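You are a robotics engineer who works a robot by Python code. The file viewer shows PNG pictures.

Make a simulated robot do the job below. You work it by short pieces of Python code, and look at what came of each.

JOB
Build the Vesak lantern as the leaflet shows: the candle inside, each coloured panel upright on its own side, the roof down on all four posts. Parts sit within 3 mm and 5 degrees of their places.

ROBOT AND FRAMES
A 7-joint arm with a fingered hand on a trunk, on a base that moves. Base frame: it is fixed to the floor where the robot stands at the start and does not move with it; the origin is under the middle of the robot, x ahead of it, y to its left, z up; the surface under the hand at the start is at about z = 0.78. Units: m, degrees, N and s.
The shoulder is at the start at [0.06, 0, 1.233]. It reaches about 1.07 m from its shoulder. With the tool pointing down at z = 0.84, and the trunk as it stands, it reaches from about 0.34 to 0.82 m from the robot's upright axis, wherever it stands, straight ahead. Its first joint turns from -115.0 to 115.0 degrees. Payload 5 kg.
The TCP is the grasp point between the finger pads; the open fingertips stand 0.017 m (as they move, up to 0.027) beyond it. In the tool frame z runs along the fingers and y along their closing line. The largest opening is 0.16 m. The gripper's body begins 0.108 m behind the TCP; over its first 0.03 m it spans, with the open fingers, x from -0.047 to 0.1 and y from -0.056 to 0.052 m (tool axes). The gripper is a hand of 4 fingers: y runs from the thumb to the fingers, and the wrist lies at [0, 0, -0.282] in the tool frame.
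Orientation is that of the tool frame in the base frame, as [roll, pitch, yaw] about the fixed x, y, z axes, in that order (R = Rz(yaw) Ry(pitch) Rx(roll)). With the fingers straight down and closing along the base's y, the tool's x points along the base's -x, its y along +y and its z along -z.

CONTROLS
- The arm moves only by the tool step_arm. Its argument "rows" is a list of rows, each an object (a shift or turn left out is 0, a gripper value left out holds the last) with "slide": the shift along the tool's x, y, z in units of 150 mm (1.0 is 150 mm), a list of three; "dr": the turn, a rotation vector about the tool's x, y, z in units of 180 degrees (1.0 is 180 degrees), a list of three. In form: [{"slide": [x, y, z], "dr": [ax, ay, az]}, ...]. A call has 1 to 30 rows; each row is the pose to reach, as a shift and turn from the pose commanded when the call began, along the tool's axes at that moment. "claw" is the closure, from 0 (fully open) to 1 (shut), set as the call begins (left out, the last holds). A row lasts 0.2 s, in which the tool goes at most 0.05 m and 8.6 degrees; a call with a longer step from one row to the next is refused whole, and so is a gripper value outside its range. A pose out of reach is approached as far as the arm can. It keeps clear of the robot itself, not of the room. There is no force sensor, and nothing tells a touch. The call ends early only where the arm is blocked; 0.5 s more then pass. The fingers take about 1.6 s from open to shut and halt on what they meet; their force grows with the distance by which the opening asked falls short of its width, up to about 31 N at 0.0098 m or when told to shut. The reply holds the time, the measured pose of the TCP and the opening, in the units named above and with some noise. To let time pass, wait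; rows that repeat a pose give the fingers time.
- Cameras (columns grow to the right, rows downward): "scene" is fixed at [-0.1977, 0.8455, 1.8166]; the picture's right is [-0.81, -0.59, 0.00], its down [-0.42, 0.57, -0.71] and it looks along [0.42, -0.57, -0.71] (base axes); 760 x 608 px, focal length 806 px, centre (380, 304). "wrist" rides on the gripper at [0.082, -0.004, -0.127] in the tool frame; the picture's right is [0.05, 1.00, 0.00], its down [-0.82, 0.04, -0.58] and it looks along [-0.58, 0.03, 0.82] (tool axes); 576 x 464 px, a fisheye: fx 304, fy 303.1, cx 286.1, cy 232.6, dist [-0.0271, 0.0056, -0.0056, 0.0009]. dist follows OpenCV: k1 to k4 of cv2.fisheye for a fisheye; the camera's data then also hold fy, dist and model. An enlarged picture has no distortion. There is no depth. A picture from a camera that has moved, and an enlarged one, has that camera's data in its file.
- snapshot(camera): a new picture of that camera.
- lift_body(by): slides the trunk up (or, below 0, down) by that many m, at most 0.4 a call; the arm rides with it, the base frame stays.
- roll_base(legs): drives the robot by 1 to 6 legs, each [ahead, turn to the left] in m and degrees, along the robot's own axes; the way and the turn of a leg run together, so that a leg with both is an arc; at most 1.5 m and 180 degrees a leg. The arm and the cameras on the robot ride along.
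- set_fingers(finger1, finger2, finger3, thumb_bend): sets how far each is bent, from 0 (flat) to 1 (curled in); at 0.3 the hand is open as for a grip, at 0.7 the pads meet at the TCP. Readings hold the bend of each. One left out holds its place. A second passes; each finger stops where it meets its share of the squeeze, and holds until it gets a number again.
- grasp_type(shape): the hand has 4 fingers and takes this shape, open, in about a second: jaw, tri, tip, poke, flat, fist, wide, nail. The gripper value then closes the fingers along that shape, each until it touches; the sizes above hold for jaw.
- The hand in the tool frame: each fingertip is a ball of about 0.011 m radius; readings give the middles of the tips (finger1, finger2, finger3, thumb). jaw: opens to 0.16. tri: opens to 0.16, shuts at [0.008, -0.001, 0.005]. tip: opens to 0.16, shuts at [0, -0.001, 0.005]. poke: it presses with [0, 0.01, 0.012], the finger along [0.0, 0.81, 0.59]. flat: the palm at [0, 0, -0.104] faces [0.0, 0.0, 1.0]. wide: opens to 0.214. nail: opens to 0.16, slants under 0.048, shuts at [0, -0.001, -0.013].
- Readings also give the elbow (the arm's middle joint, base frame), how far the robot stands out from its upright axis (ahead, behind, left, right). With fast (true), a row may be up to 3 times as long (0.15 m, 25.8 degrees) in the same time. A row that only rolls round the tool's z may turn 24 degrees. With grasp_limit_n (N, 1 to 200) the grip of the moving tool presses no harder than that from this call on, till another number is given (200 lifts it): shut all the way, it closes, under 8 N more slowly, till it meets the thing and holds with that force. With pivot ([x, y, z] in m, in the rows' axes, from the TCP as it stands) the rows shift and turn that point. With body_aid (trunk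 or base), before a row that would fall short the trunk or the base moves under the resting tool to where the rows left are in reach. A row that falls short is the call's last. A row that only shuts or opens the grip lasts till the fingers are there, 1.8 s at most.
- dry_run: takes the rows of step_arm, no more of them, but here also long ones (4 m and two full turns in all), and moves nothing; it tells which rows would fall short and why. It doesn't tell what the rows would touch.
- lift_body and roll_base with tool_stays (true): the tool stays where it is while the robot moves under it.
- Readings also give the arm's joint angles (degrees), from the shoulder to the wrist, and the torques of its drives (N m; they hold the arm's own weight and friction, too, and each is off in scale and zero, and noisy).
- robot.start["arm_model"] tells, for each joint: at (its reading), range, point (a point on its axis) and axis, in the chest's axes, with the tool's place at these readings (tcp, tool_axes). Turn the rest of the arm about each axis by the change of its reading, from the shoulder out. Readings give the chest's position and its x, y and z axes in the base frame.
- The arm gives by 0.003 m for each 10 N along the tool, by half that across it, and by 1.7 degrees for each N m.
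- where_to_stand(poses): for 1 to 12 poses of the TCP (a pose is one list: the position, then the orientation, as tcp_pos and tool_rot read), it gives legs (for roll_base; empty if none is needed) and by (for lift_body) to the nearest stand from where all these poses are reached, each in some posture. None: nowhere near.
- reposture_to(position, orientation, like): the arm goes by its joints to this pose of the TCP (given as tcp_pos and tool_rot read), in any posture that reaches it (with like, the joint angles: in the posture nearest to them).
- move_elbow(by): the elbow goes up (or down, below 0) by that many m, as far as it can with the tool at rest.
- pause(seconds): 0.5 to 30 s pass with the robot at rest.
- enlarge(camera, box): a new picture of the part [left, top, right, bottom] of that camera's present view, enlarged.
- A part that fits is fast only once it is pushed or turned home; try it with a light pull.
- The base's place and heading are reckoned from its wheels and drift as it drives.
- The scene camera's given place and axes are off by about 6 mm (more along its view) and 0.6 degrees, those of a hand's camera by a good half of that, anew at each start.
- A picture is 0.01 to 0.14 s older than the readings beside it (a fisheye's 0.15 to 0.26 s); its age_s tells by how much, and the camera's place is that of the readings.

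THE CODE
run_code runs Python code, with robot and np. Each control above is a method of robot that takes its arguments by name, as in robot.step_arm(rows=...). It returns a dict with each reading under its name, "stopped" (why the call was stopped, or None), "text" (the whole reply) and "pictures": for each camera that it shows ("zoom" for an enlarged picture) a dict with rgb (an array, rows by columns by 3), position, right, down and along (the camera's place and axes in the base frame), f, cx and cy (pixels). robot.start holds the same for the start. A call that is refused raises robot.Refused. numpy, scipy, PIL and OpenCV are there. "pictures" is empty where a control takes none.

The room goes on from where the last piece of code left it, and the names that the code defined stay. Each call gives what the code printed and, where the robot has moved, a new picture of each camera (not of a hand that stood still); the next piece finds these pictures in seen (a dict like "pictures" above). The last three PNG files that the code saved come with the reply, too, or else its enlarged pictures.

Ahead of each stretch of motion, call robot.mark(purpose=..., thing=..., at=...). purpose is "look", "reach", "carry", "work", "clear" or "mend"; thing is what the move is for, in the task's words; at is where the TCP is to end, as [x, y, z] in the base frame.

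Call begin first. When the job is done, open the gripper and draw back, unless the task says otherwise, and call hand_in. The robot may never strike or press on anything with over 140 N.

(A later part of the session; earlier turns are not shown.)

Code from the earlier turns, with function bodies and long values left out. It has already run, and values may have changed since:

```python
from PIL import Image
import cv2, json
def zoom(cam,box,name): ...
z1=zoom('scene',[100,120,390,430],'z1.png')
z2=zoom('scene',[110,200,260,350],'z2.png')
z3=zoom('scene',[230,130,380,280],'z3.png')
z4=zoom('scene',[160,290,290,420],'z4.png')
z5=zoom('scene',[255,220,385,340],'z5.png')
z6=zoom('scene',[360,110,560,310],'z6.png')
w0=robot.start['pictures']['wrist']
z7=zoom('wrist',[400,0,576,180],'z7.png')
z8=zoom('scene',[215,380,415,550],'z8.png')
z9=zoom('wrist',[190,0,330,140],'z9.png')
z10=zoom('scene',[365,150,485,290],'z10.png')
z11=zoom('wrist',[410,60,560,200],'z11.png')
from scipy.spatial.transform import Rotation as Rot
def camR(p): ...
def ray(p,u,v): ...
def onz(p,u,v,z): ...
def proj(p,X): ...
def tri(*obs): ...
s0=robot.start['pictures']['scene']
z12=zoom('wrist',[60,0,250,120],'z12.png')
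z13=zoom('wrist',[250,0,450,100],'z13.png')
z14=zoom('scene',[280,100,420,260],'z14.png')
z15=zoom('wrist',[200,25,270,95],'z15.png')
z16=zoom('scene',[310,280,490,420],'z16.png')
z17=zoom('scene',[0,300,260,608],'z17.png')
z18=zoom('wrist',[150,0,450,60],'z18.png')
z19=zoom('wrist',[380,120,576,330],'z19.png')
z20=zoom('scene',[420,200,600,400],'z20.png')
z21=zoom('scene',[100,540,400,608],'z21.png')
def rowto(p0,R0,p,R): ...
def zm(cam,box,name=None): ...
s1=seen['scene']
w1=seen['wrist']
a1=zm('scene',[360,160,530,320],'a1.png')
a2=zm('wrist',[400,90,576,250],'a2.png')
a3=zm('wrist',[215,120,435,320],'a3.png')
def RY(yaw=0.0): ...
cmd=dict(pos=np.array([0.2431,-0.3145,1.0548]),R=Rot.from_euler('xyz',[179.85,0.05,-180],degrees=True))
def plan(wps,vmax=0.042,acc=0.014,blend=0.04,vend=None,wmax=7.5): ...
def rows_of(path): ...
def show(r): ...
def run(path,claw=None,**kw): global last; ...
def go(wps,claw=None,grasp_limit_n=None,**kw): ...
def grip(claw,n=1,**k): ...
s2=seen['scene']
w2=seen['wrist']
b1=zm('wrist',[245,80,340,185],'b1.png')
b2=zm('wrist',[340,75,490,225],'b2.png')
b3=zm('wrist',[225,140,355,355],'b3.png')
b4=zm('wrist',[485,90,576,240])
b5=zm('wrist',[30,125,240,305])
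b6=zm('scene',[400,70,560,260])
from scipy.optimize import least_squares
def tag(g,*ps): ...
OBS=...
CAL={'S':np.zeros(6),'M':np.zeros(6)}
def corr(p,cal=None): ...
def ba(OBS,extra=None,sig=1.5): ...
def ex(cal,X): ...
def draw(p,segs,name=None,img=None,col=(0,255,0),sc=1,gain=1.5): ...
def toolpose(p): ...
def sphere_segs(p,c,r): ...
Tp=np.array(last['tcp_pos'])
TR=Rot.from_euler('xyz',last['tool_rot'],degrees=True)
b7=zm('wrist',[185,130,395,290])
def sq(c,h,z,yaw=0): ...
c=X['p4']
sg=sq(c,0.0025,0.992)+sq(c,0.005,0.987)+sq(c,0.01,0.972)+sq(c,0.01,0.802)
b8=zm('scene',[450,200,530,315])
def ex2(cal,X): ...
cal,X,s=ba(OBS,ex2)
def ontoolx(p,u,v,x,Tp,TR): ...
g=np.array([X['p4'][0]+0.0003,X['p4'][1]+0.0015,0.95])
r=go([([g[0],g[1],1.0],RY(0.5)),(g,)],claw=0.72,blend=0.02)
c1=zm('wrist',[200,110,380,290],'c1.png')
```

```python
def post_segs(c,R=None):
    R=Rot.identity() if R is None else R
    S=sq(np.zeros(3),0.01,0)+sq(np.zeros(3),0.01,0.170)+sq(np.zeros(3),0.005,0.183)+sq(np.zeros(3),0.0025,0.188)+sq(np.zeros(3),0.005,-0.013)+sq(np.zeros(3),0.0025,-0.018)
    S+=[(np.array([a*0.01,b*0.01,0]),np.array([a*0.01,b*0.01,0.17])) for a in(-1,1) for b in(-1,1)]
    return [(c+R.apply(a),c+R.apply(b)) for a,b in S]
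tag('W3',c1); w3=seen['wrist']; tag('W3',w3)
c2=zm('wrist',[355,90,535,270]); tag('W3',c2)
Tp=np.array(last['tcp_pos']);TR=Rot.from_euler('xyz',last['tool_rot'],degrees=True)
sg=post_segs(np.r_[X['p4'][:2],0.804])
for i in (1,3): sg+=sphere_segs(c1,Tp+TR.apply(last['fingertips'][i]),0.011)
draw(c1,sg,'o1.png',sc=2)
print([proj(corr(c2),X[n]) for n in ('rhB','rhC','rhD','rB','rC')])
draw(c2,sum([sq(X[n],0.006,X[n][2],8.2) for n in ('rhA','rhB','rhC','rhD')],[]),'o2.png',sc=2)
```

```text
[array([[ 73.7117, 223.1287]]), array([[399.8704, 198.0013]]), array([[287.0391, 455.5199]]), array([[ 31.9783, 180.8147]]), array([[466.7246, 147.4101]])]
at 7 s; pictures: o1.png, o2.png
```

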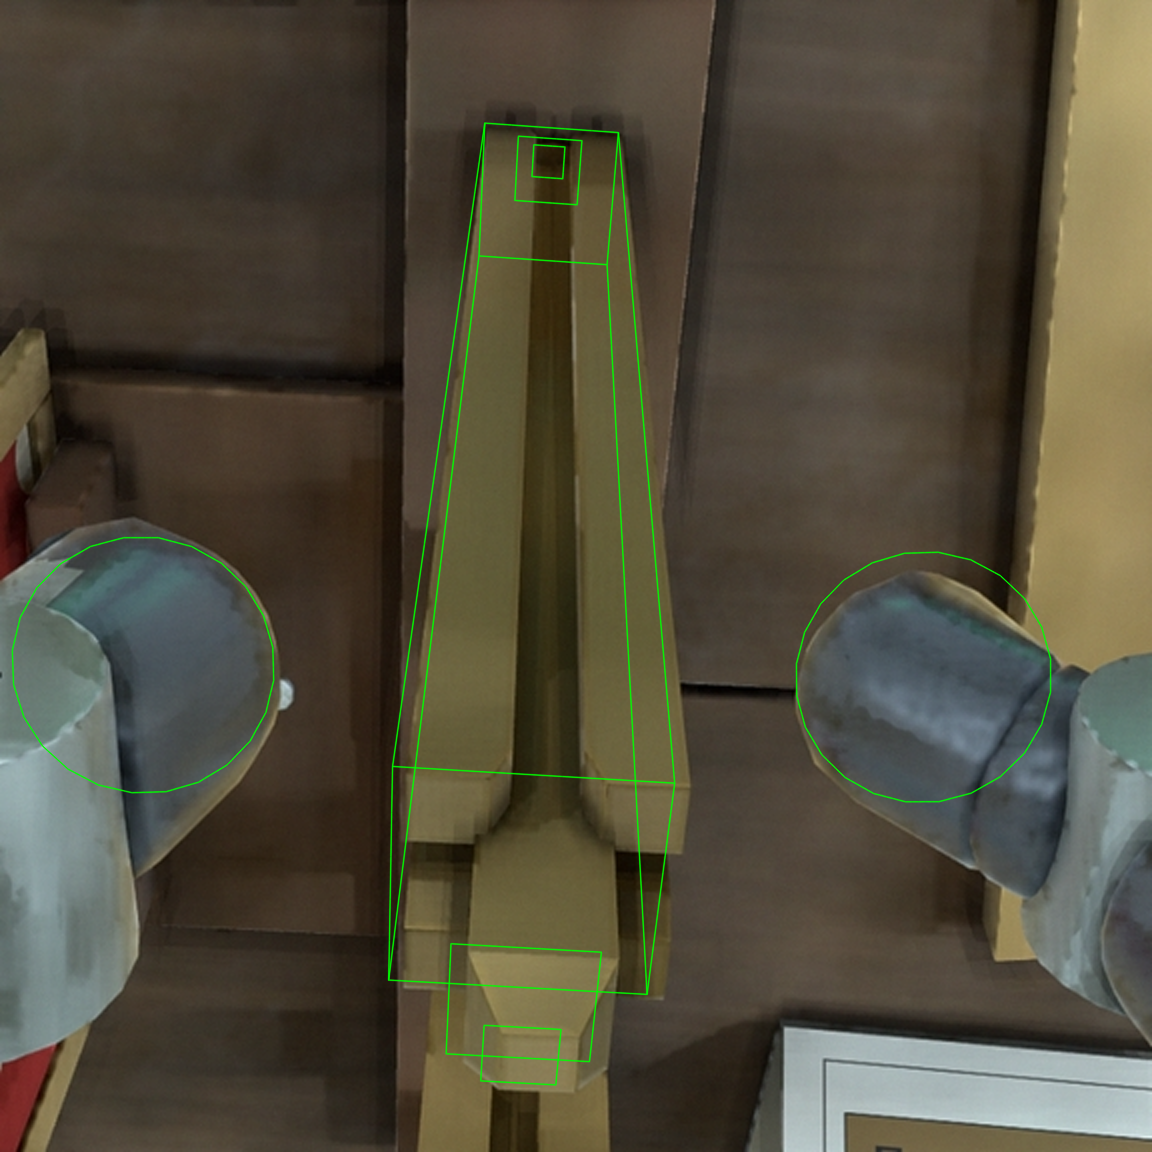

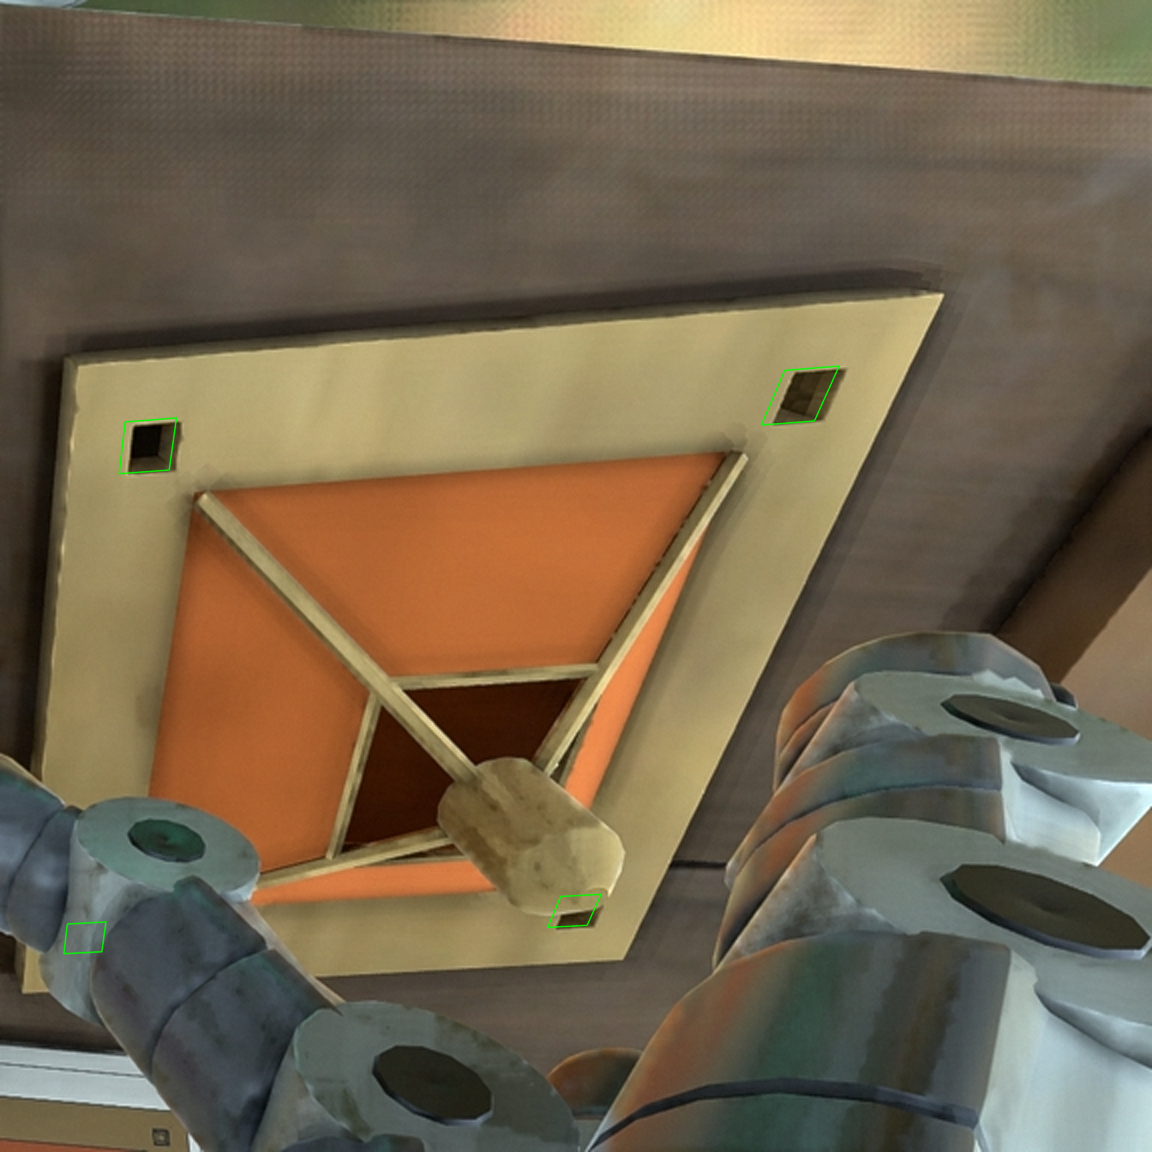

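```python
p=cmd['pos']+[0.0017,0.0005,0]
r=run([(p,cmd['R'])]*4,claw=1.0,grasp_limit_n=22)
print(r['fingertips'],r['bend'],r['joint torques'])
c3=zm('wrist',[200,110,380,290]); tag('W4',c3)
Tp=np.array(last['tcp_pos']);TR=Rot.from_euler('xyz',last['tool_rot'],degrees=True)
sg=post_segs(np.r_[X['p4'][:2],0.804])
for i in (1,3): sg+=sphere_segs(c3,Tp+TR.apply(last['fingertips'][i]),0.011)
_=draw(c3,sg,'o1.png',sc=2)
```

```text
t 8.3 tcp [0.249, -0.0862, 0.9505] [-180.0, 0.0, -179.6] w 0.0163 stop None | cmd [ 0.2499 -0.0864  0.95  ] q [20.1, 22.2, 7.1, 135.5, -13.5, 26.2, -104.3]
[[0.0299, 0.1253, -0.0152], [-0.0007, 0.0174, 0.0063], [-0.03, 0.1256, -0.0142], [-0.0004, -0.0219, 0.0038]] [0.01, 0.66, 0.01, 0.65] [0.75, -13.72, 0.74, -7.85, -0.03, 0.07, 0.06]
at 8 s; pictures: scene, wrist, o1.png
```

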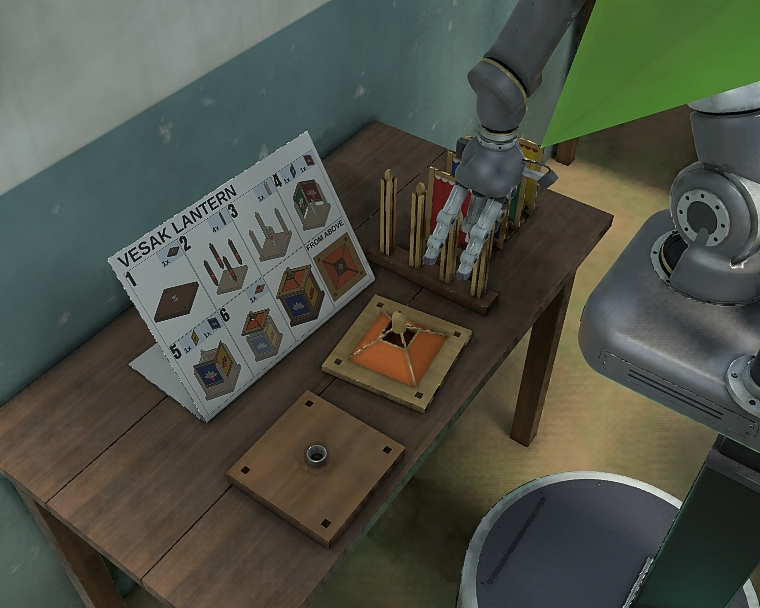

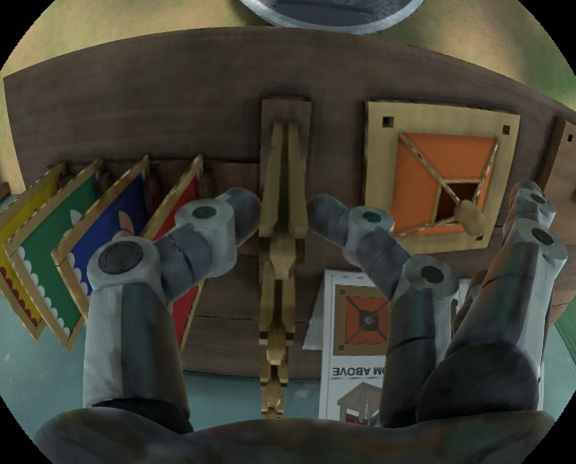

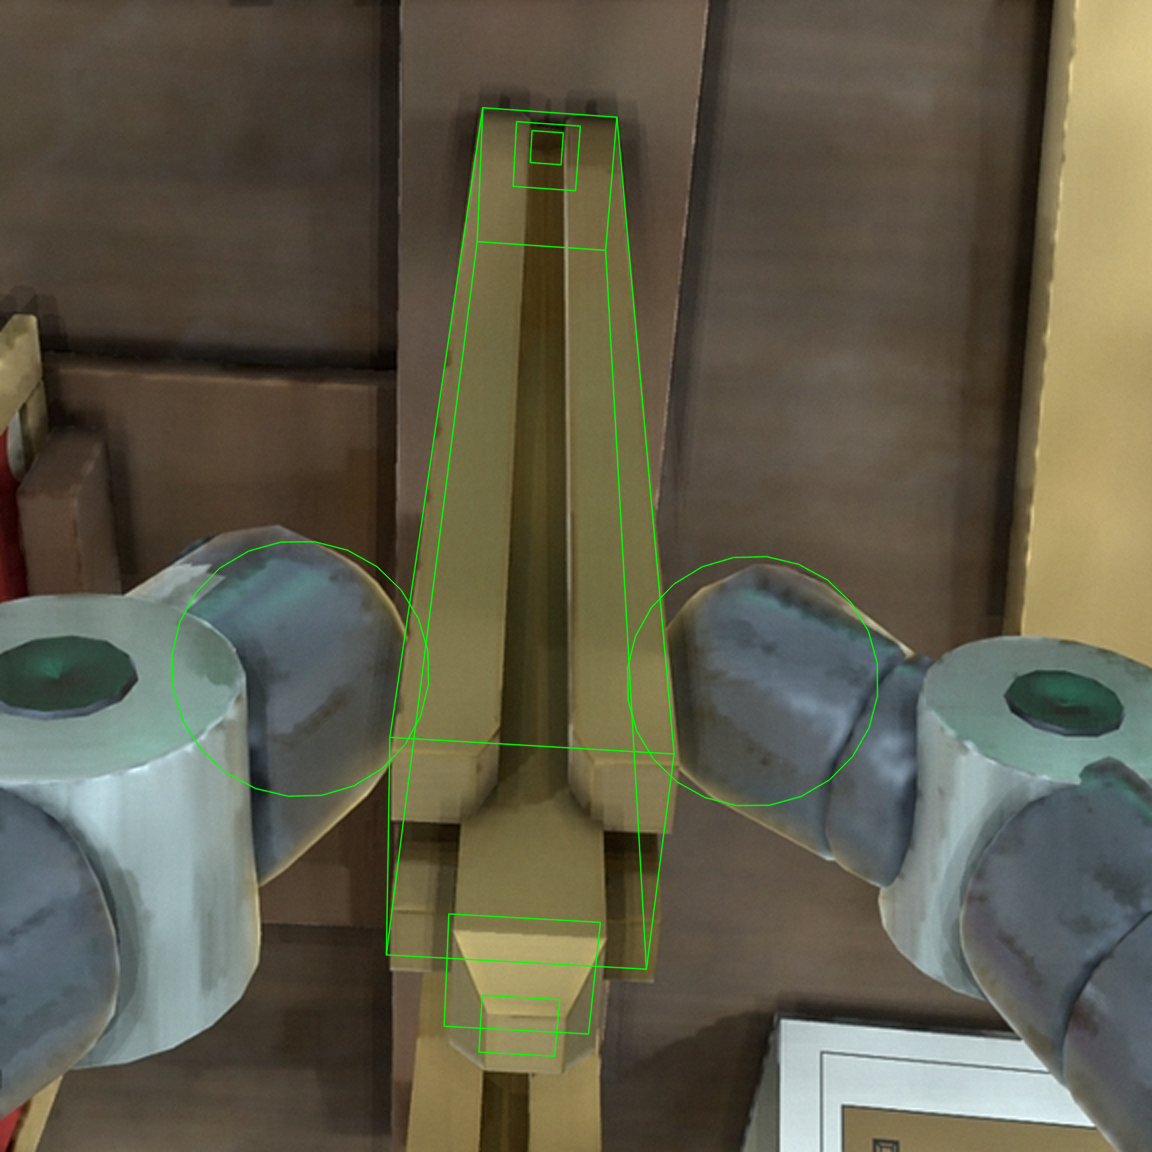

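```python
p0=cmd['pos'].copy(); h=X['hD']
t=np.array([h[0]+0.0015,h[1]+0.002,0.974])
robot.mark(purpose='carry',thing='first post',at=[t[0],t[1],0.948])
r=go([([p0[0],p0[1],1.085],),([t[0],t[1],1.075],RY(0.8)),(t,)],blend=[0.07,0.07],vend=(0.012,0.02))
print(r['fingertips'])
def look(g,pt,half_s=0.035,half_w=0.035):
    out=[]
    for cam,hh in(('scene',half_s),('wrist',half_w)):
        p=robot.snapshot(camera=cam)['pictures'][cam]; p['g']='S' if cam=='scene' else g
        q=corr(p); uv=proj(q,pt)[0]; k=q['f']*hh/np.linalg.norm(pt-q['position']); W,H=(760,608) if cam=='scene' else (576,464)
        k=max(k,30)
        z=zm(cam,[max(uv[0]-k,0),max(uv[1]-k,0),min(uv[0]+k,W),min(uv[1]+k,H)]); z['g']=p['g']; out.append(z)
    return out
d1,d2=look('W5',h+[0,0,0.015],0.06,0.05)
Image.fromarray(d1['rgb']).save('d1.png');Image.fromarray(d2['rgb']).save('d2.png')
```

```text
t 13.0 tcp [0.3342, 0.4319, 0.9743] [-179.9, 0.0, -179.3] w 0.0 stop None | cmd [0.3351 0.4312 0.974 ] q [-29.5, 46.2, 21.6, 87.3, -36.1, 58.9, -48.5]
[[0.0305, 0.0937, 0.005], [0.0, 0.006, 0.0052], [-0.0303, 0.0945, 0.006], [0.0005, -0.011, 0.0029]]
at 13 s; pictures: scene, wrist, d1.png, d2.png
```

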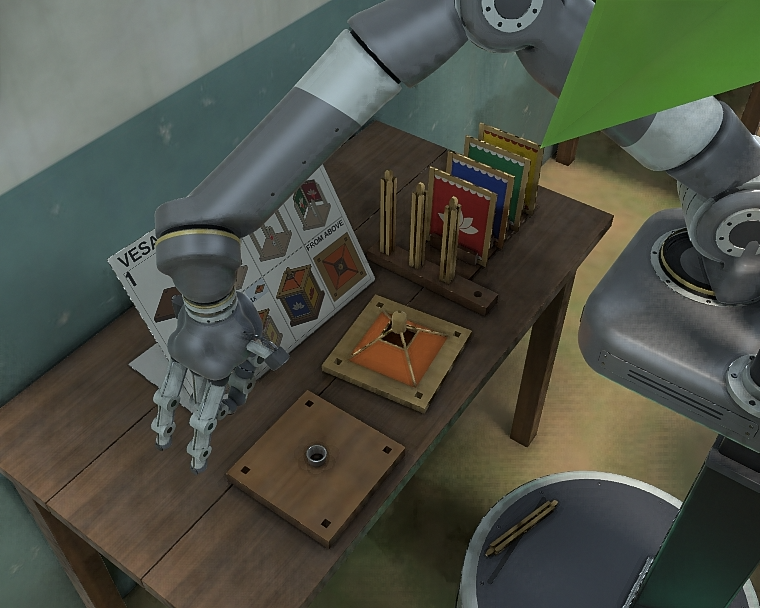

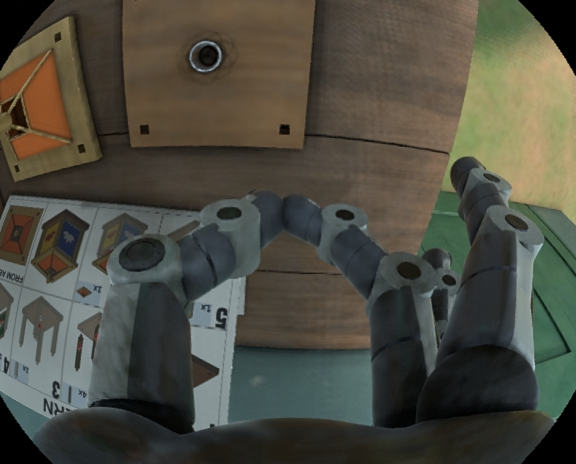

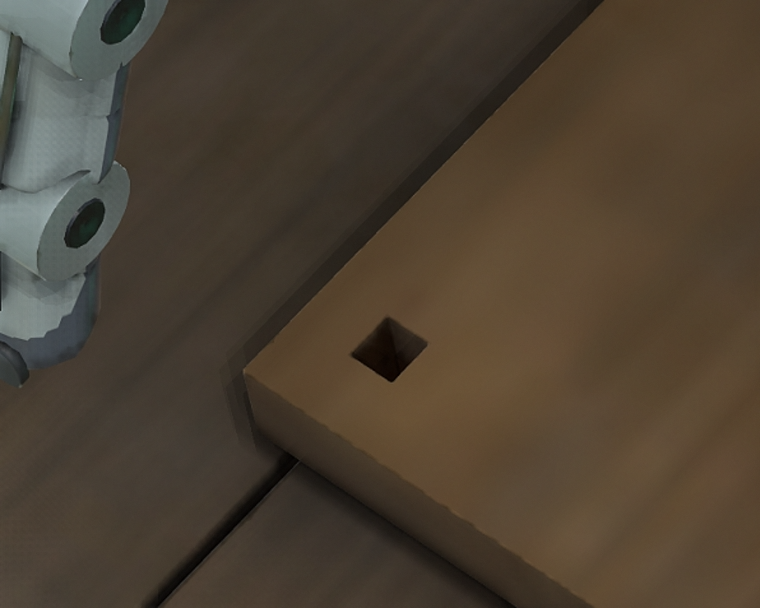

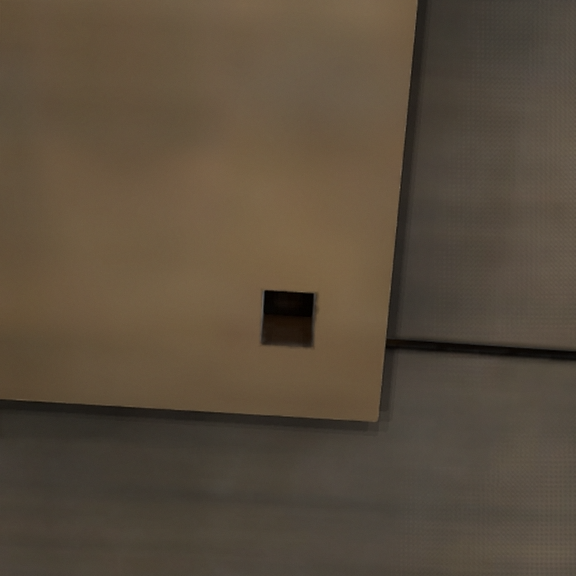

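```python
s3=seen['scene']; w5=seen['wrist']; tag('S',s3); tag('W5',w5)
e1=zm('scene',[455,460,615,608],'e1.png'); tag('S',e1)
e2=zm('scene',[310,280,490,420],'e2.png'); tag('S',e2)
e3=zm('scene',[360,160,530,320],'e3.png'); tag('S',e3)
print('knob top',tri((corr(z16),378,143),(corr(b2),316,431)))
print('roof diff',np.abs(e2['rgb'].astype(float)-z16['rgb']).mean())
# robot base rim: find height at which it is a circle about the robot axis
rim=[(463,590),(470,540),(500,497),(540,477),(580,471),(630,478),(680,499)]
for z in (0.2,0.25,0.3,0.35,0.4):
    Q=np.array([onz(corr(s3),u,v,z) for u,v in rim]); print(z,np.hypot(Q[:,0]+0.1685,Q[:,1]).round(3),onz(corr(s3),487,553,z+0.01),onz(corr(s3),556,503,z+0.01))
print(last['text'])
```

```text
knob top (array([0.2929, 0.0933, 0.8809]), [0.0006, 0.0006])
roof diff 5.557529720683287
0.2 [0.286 0.303 0.321 0.329 0.336 0.342 0.348] [0.0859 0.0333 0.21  ] [ 0.0219 -0.1638  0.21  ]
0.25 [0.289 0.296 0.303 0.302 0.303 0.305 0.312] [0.0768 0.0586 0.26  ] [ 0.0148 -0.1324  0.26  ]
0.3 [0.294 0.291 0.286 0.276 0.271 0.269 0.275] [0.0678 0.0839 0.31  ] [ 0.0077 -0.101   0.31  ]
0.35 [0.3   0.288 0.272 0.253 0.241 0.233 0.239] [0.0587 0.1092 0.36  ] [ 0.0006 -0.0695  0.36  ]
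0.4 [0.309 0.289 0.261 0.232 0.211 0.198 0.202] [0.0496 0.1345 0.41  ] [-0.0065 -0.0381  0.41  ]
time_s: 13.0
tcp_pos: [0.3342, 0.4319, 0.9743]
tool_rot: [-179.9, 0.0, -179.3]
gripper_width: 0.0
shape: tip
bend: [0.27, 0.72, 0.27, 0.7]
fingertips: [[0.0305, 0.0937, 0.005], [0.0, 0.006, 0.0052], [-0.0303, 0.0945, 0.006], [0.0005, -0.011, 0.0029]]
joint angles: [-29.5, 46.2, 21.6, 87.3, -36.1, 58.9, -48.5]
joint torques: [0.64, -23.67, 4.52, -11.42, -0.01, -0.17, 0.05]
elbow: [0.1481, 0.1615, 1.4759]
joints allow a turn about the tool's z of: [310.0, -130.0]
trunk travel left (down, up): [-0.842, 0.148]
robot x, y, heading: [-0.1715, 0.0004, -0.1]
stands out: [0.569, 0.302, 0.54, 0.345]
chest position: [-0.1686, 0.0005, 1.2362]
chest axes: [[1.0, -0.0013, 0.0], [0.0013, 1.0, -0.0002], [0.0, 0.0002, 1.0]]
at 13 s; pictures: e1.png, e2.png, e3.png
```

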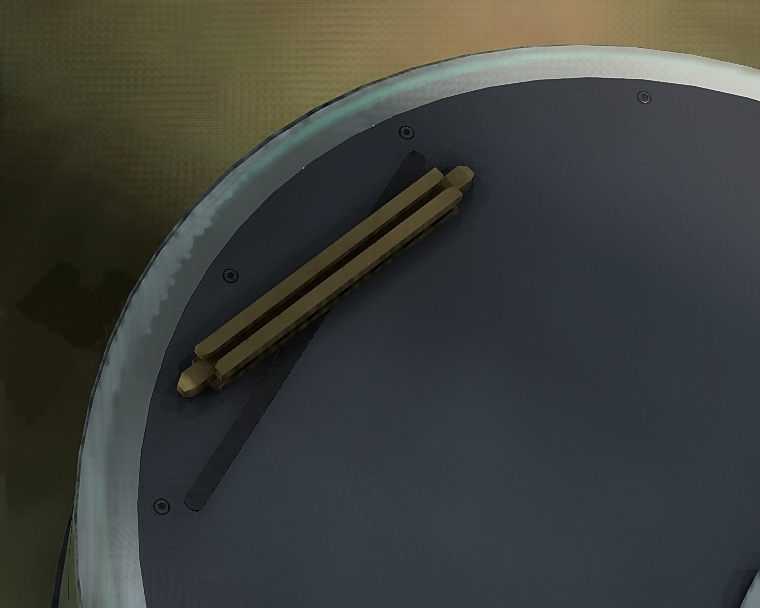

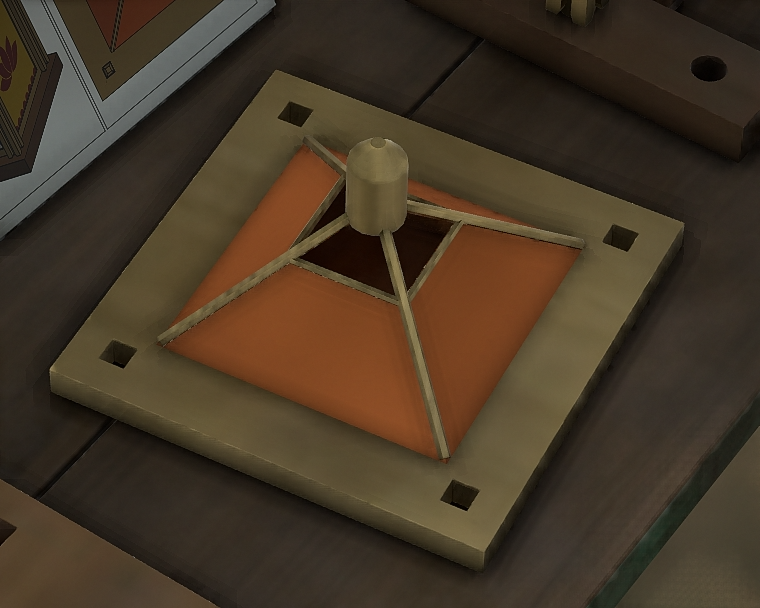

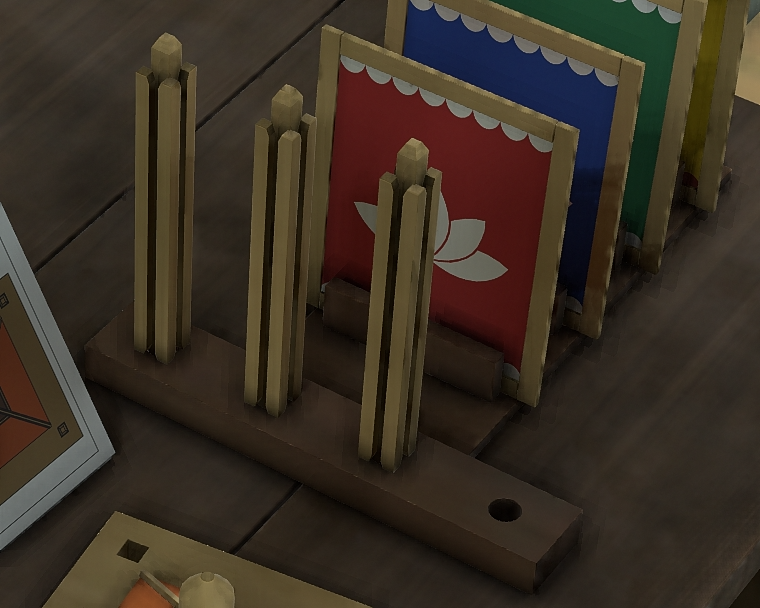

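```python
q=corr(e1)
for z in (0.27,0.28,0.29):
    a,b=onz(q,183,389,z),onz(q,470,174,z); print(z,a,b,np.linalg.norm(a-b),(a+b)/2,np.degrees(np.arctan2(*(a-b)[[1,0]])))
rim2=[(140,560),(150,400),(200,280),(300,167),(400,112),(500,85),(600,77),(700,87),(755,101)]
def fr(x): 
    Q=np.array([onz(q,u,v,x[0]) for u,v in rim2]); return np.hypot(Q[:,0]+0.1685,Q[:,1]-0.0005)-x[1]
sx=least_squares(fr,[0.27,0.28]); print(sx.x,sx.fun)
for yaw in (72,-108):
  for z in (0.36,0.32,0.30,0.285,0.275):
    r=robot.dry_run(rows=[rowto(cmd['pos'],cmd['R'],[0.3,0,0.95],RY(yaw/2)),rowto(cmd['pos'],cmd['R'],[0.045,-0.03,z],RY(yaw))]); print(yaw,z,r['text'].split('\n')[0])
    r=robot.where_to_stand(poses=[[0.045,-0.03,z]+list(RY(yaw).as_euler('xyz',degrees=True))]); print('   ',r['text'].replace('\n',' '))
```

```text
0.27 [0.073  0.0668 0.27  ] [ 0.0125 -0.1287  0.27  ] 0.2046798515206704 [ 0.0428 -0.0309  0.27  ] 72.81549876180884
0.28 [0.0712 0.0719 0.28  ] [ 0.0111 -0.1224  0.28  ] 0.20336074376376456 [ 0.0412 -0.0253  0.28  ] 72.8154987618088
0.29 [0.0694 0.0769 0.29  ] [ 0.0097 -0.1161  0.29  ] 0.20204163600685904 [ 0.0396 -0.0196  0.29  ] 72.81549876180883
[0.2796 0.2645] [ 0.0005 -0.     -0.0007  0.0002 -0.0003 -0.0006  0.0001  0.0007  0.0001]
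72 0.36 would fall short: row 2 (row 2: the arm would meet the robot's body; short by 0.062 m and 4.0 degrees; the last pose is in reach with the trunk moved by -0.1 m; with body_aid the robot looks for a place from which the rows are in reach)
    legs: [] by: -0.1
72 0.32 would fall short: row 2 (row 2: the arm would meet the robot's body; short by 0.097 m and 6.0 degrees; the last pose is in reach with the trunk moved by -0.15 m; with body_aid the robot looks for a place from which the rows are in reach)
    legs: [] by: -0.2
72 0.3 would fall short: row 2 (row 2: the arm would meet the robot's body; short by 0.125 m and 6.0 degrees; the last pose is in reach with the trunk moved by -0.15 m; with body_aid the robot looks for a place from which the rows are in reach)
    legs: [] by: -0.2
72 0.285 would fall short: row 2 (row 2: the arm would meet the robot's body; short by 0.131 m and 7.0 degrees; no clear posture reaches the last pose from here; it does with the base -0.2 m ahead and 0.0 to the left and the trunk moved by -0.15; with body_aid the robot looks for a place from which the rows are in reach)
    legs: [[-0.15, 0.0]] by: -0.2
72 0.275 would fall short: row 2 (row 2: the arm would meet the robot's body; short by 0.143 m and 7.0 degrees; no clear posture reaches the last pose from here; it does with the base -0.2 m ahead and 0.0 to the left and the trunk moved by -0.3; with body_aid the robot looks for a place from which the rows are in reach)
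    legs: [[-0.225, 0.0]] by: -0.2
-108 0.36 would fall short: row 2 (row 2: the arm would meet the robot's body; short by 0.062 m and 5.0 degrees; the last pose is in reach with the trunk moved by -0.1 m; with body_aid the robot looks for a place from which the rows are in reach)
    legs: [] by: -0.1
-108 0.32 would fall short: row 2 (row 2: the arm would meet the robot's body; short by 0.099 m and 8.0 degrees; the last pose is in reach with the trunk moved by -0.15 m; with body_aid the robot looks for a place from which the rows are in reach)
    legs: [] by: -0.2
-108 0.3 would fall short: row 2 (row 2: the arm would meet the robot's body; short by 0.117 m and 9.0 degrees; the last pose is in reach with the trunk moved by -0.15 m; with body_aid the robot looks for a place from which the rows are in reach)
    legs: [] by: -0.2
-108 0.285 would fall short: row 2 (row 2: the arm would meet the robot's body; short by 0.131 m and 10.0 degrees; no clear posture reaches the last pose from here; it does with the base -0.2 m ahead and 0.0 to the left and the trunk moved by -0.15; with body_aid the robot looks for a place from which the rows are in reach)
    legs: [[-0.15, 0.0]] by: -0.2
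-108 0.275 would fall short: row 2 (row 2: the arm would meet the robot's body; short by 0.14 m and 10.0 degrees; no clear posture reaches the last pose from here; it does with the base -0.2 m ahead and 0.0 to the left and the trunk moved by -0.15; with body_aid the robot looks for a place from which the rows are in reach)
    legs: [[-0.15, 0.0]] by: -0.2
at 13 s; pictures: scene, wrist
```

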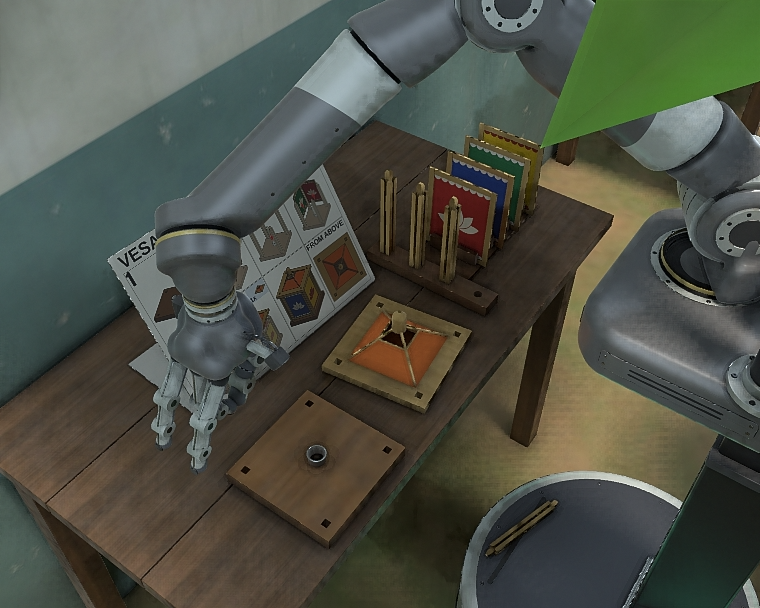

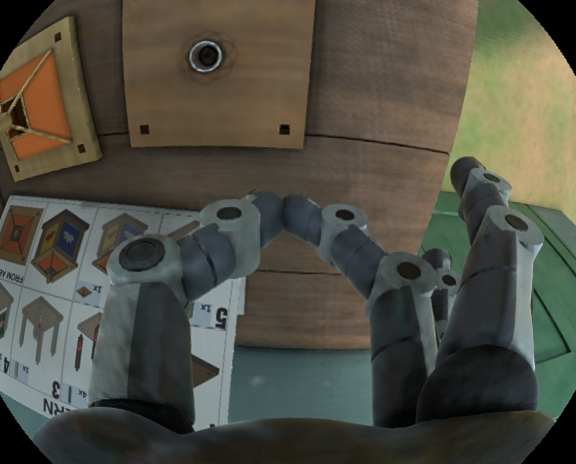

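```python
f1=zm('scene',[520,0,760,200],'f1.png')
f2=zm('wrist',[0,0,140,260],'f2.png')
f3=zm('wrist',[170,220,400,400],'f3.png')
print(onz(corr(s3),566,165,0),onz(corr(w1),40,183,0),onz(corr(w1),22,78,0),onz(corr(w0),35,155,0))
```

```text
[ 0.6956 -1.6316  0.    ] [ 0.7461 -1.6804  0.    ] [ 0.1319 -1.6577  0.    ] [ 0.7413 -1.6609  0.    ]
at 13 s; pictures: f1.png, f2.png, f3.png
```

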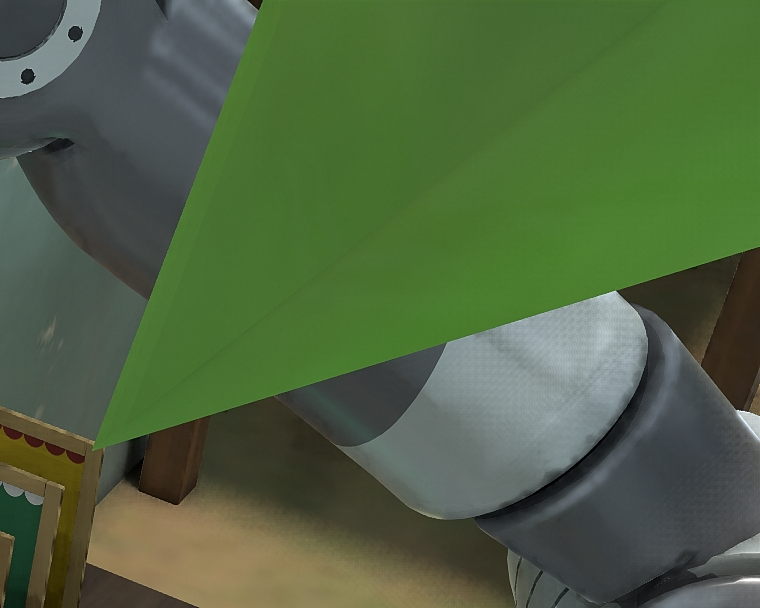

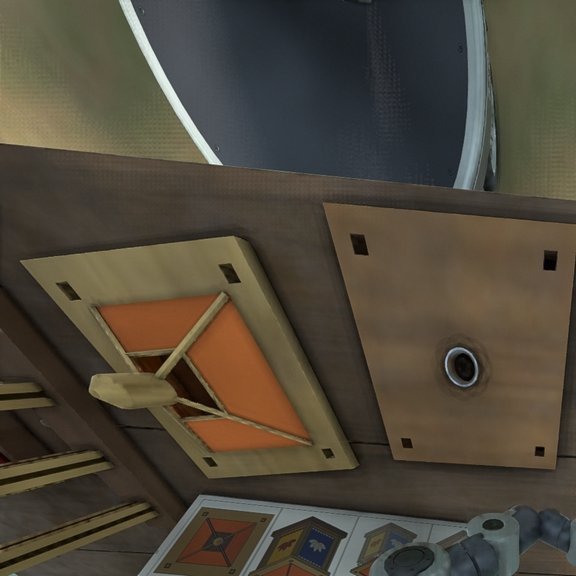

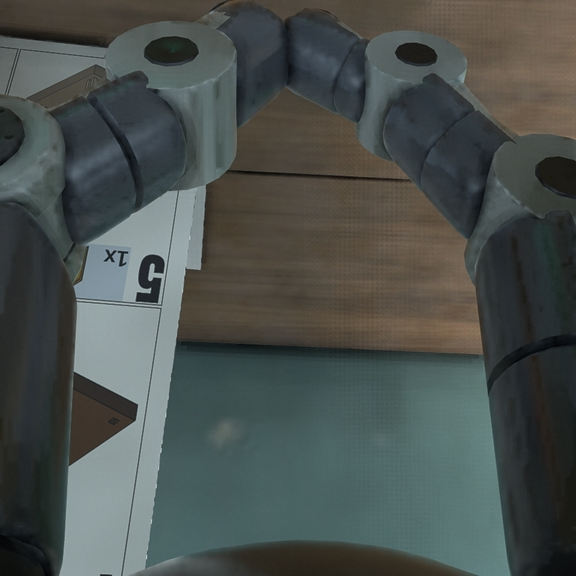

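```python
AM=robot.start['arm_model']
def fk(qd,chest=None):
    pts=np.array(AM['point']);ax=np.array(AM['axis']);ax=ax/np.linalg.norm(ax,axis=1)[:,None]
    R=np.eye(3);t=np.zeros(3);J=[];A=[]
    for i in range(7):
        p=R@pts[i]+t;a=R@ax[i];J.append(p);A.append(a)
        Ri=Rot.from_rotvec(a*np.radians(qd[i]-AM['at'][i])).as_matrix()
        t=Ri@(t-p)+p;R=Ri@R
    c=np.zeros(3) if chest is None else np.array(chest)
    return R@np.array(AM['tcp'])+t+c,Rot.from_matrix(R@np.array(AM['tool_axes']).T),np.array(J)+c,np.array(A)
def track(q,path,chest):
    q=np.array(q,float);out=[];rng=np.array(AM['range'])
    for P,Rt in path:
        for it in range(30):
            p,R,J,A=fk(q,chest); e=np.r_[P-p,0.3*(Rt*R.inv()).as_rotvec()]
            if np.linalg.norm(e)<2e-4: break
            Jm=np.r_[np.cross(A,p-J).T,0.3*A.T]
            q=np.clip(q+np.degrees(Jm.T@np.linalg.solve(Jm@Jm.T+1e-4*np.eye(6),e)),rng[:,0],rng[:,1])
        out.append((q.copy(),np.linalg.norm(e),J))
    return out
print(fk(last['joint angles'],last['chest position'])[0])
def RH(yaw=0.,pitch=90.): # hand with the camera on top; pitch 90 = fingers level, pointing along +x
    return Rot.from_euler('z',yaw,degrees=True)*Rot.from_euler('y',-pitch,degrees=True)*RY(180)
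print(RH().as_matrix())
def sync(r):
    cmd['pos']=np.array(r['tcp_pos']);cmd['R']=Rot.from_euler('xyz',r['tool_rot'],degrees=True)
robot.mark(purpose='mend',thing='fallen post',at=[-0.215,-0.03,0.42])
r=robot.roll_base(legs=[[-0.26,0]]); last=r; sync(r); print(r['text'])
```

```text
[0.3343 0.4325 0.9707]
[[ 0. -0.  1.]
 [-0. -1. -0.]
 [ 1. -0. -0.]]
time_s: 15.2
tcp_pos: [0.0703, 0.4298, 0.9741]
tool_rot: [-179.9, 0.1, -179.3]
gripper_width: 0.0
shape: tip
bend: [0.27, 0.72, 0.27, 0.7]
fingertips: [[0.0305, 0.0937, 0.005], [0.0, 0.006, 0.0052], [-0.0303, 0.0945, 0.006], [0.0005, -0.011, 0.0029]]
joint angles: [-29.4, 46.2, 21.6, 87.3, -36.1, 58.8, -48.5]
joint torques: [-0.17, -22.87, 4.36, -11.98, -0.06, 0.05, 0.01]
elbow: [-0.1183, 0.161, 1.476]
trunk travel left (down, up): [-0.842, 0.148]
robot x, y, heading: [-0.4354, -0.002, 0.0]
stands out: [0.57, 0.302, 0.539, 0.345]
chest position: [-0.4339, 0.0001, 1.2369]
chest axes: [[1.0, -0.0017, -0.0004], [0.0017, 1.0, -0.0002], [0.0004, 0.0002, 1.0]]
at 15 s; pictures: scene, wrist
```

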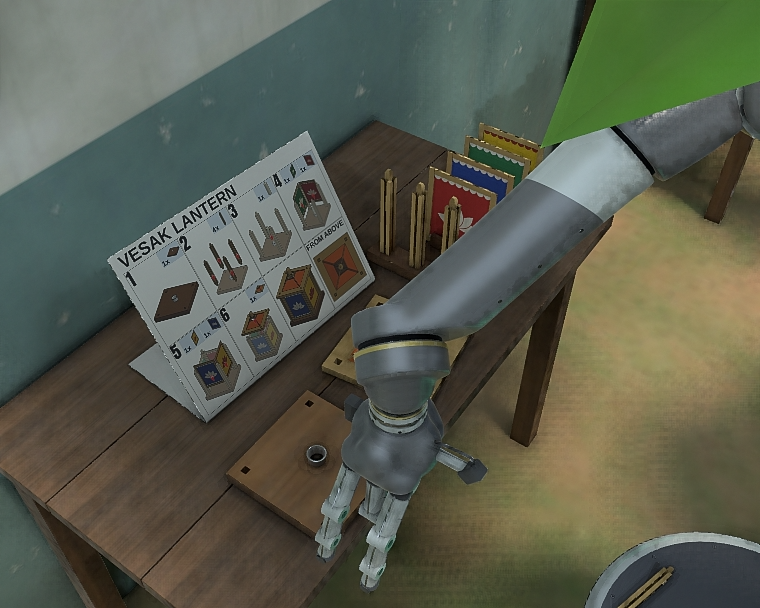

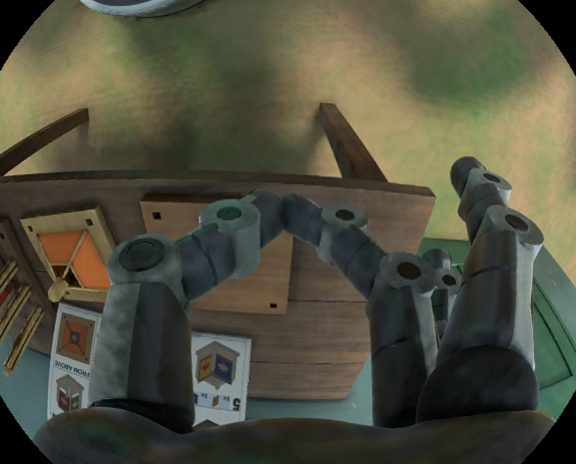

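```python
ch=np.array(last['chest position'])
pa=plan([([-0.04,0.03,0.93],RY(-107))])
print(len(pa),robot.dry_run(rows=rows_of(pa))['text'].split('\n')[0])
tr=track(last['joint angles'],pa,ch); print(tr[-1][0],tr[-1][1],tr[-1][2][3])
sv=dict(cmd); cmd['pos']=pa[-1][0]-[0,0,0.2]; cmd['R']=pa[-1][1]
pb=plan([([-0.17,-0.02,0.50],),([-0.222,-0.025,0.40],),([-0.222,-0.025,0.30],)])
tr2=track(tr[-1][0],pb,ch-[0,0,0.2])
for (q_,e,J),(p,_) in list(zip(tr2,pb))[::2]: print(p,q_.round(0),round(e,4),'elbow',J[3],'wrist',J[5])
cmd.update(sv)
```

```text
18 every row is in reach
[ -7.1047  22.3911  -2.0987 140.839   -2.1336  19.43    14.6119] 3.432092746063339e-05 [-0.1913  0.0214  1.5766]
[-0.0433  0.0287  0.7241] [ -7.  23.  -2. 141.  -2.  18.  15.] 0.0001 elbow [-0.1865  0.0211  1.374 ] wrist [-0.0434  0.0287  1.0059]
[-0.0686  0.019   0.6794] [ -4.  30.  -1. 144.   2.   6.  16.] 0.0 elbow [-0.1458  0.0161  1.3485] wrist [-0.0687  0.0189  0.9611]
[-0.1075  0.0041  0.6106] [ -0.  44.   1. 146.   5. -12.  19.] 0.0 elbow [-0.0781  0.0019  1.2863] wrist [-0.1075  0.004   0.8923]
[-0.1463 -0.0109  0.5419] [  3.  59.  -0. 145.   7. -28.  21.] 0.0 elbow [-0.022  -0.0168  1.1986] wrist [-0.1464 -0.0109  0.8236]
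[-0.1845 -0.0213  0.472 ] [  5.  75.  -1. 140.   9. -41.  24.] 0.0 elbow [ 0.0081 -0.0337  1.0985] wrist [-0.1846 -0.0214  0.7537]
[-0.2174 -0.0246  0.399 ] [  6.  89.  -1. 132.  11. -48.  25.] 0.0 elbow [ 0.0113 -0.0423  1.0024] wrist [-0.2174 -0.0246  0.6807]
[-0.222  -0.025   0.3267] [  6.  99.  -1. 121.  10. -47.  25.] 0.0 elbow [-0.0002 -0.0415  0.9349] wrist [-0.222  -0.0251  0.6084]
[-0.222 -0.025  0.3  ] [  6. 102.  -1. 116.  10. -45.  24.] 0.0001 elbow [-0.0067 -0.0403  0.9126] wrist [-0.2221 -0.025   0.5817]
at 15 s; pictures: scene, wrist
```

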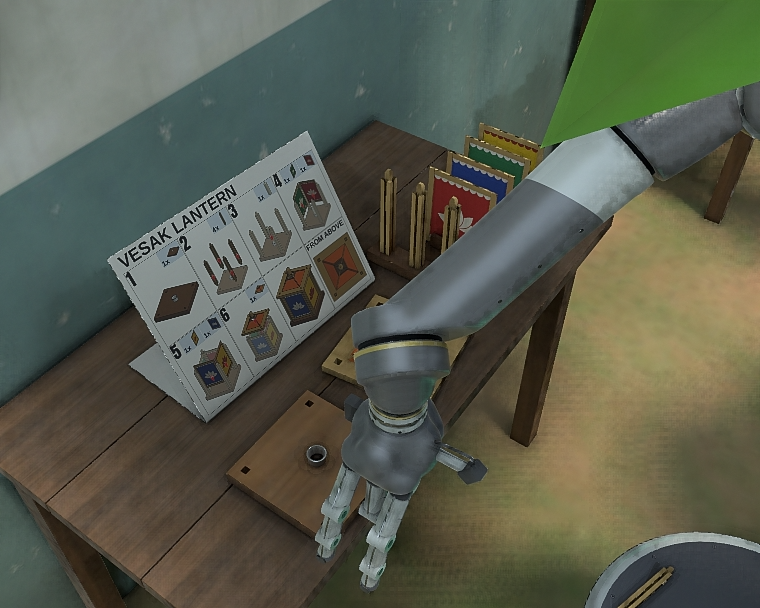

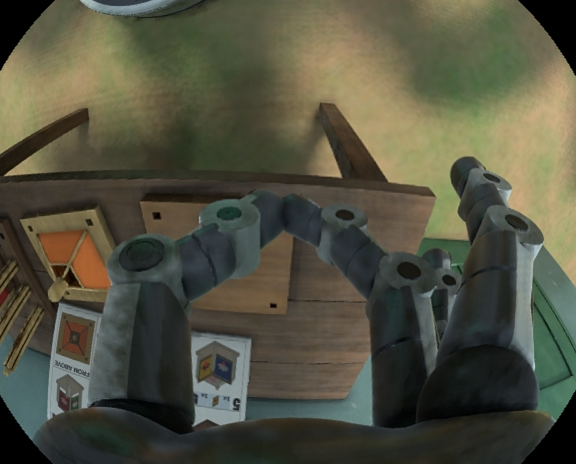

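```python
r=robot.grasp_type(shape='jaw')
r=go([([-0.035,0.03,0.95],RY(-107))],claw=0.55)
print(r['fingertips'],r['elbow'])
```

```text
t 20.2 tcp [-0.0342, 0.0308, 0.9517] [179.8, -0.1, 73.0] w 0.0722 stop None | cmd [-0.035  0.03   0.95 ] q [-7.8, 19.7, -2.8, 140.0, -3.0, 23.5, 13.3]
[[0.0308, 0.0457, 0.0055], [-0.0002, 0.0465, 0.0064], [-0.03, 0.0463, 0.0062], [0.0001, -0.0493, 0.0038]] [-0.2091, 0.0221, 1.585]
at 20 s; pictures: scene, wrist
```

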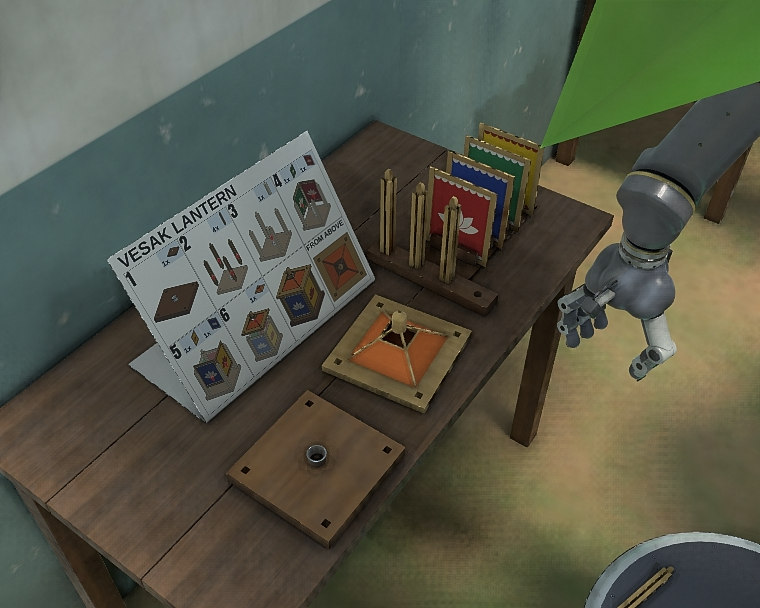

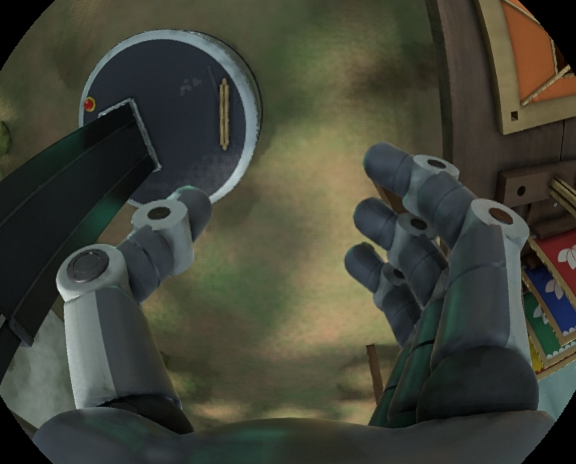

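```python
w6=seen['wrist']; tag('W6',w6)
g1=zm('wrist',[180,65,270,165]); tag('W6',g1)
print(onz(corr(w6),224,79,0.29),onz(corr(w6),224.5,151,0.29))
r=robot.lift_body(by=-0.2); last=r; sync(r); show(r)
pb=plan([([-0.06,0.0,0.55],),([-0.215,-0.025,0.43],),([-0.224,-0.025,0.37],)],blend=[0.1,0.04])
d=robot.dry_run(rows=rows_of(pb))['text'].split('\n')[0]; print(d)
if d.startswith('every'):
    r=run(pb,claw=0.68); print(r['elbow'])
    g2=zm('wrist',[170,10,400,330],'g2.png'); tag('W7',g2)
```

```text
[-0.1927  0.0705  0.29  ] [-0.2518 -0.1242  0.29  ]
t 23.1 tcp [-0.0353, 0.0311, 0.7506] [179.8, 0.0, 73.2] w 0.0722 stop None | cmd [-0.0353  0.0311  0.7506] q [-7.6, 19.9, -2.5, 140.0, -3.3, 23.1, 13.7]
every row is in reach
t 26.4 tcp [-0.2234, -0.0246, 0.3696] [179.8, 0.0, 73.2] w 0.0513 stop None | cmd [-0.224 -0.025  0.37 ] q [6.7, 94.0, -1.0, 127.6, 11.2, -48.5, 23.9]
[0.0061, -0.047, 0.9688]
at 26 s; pictures: scene, wrist, g2.png
```

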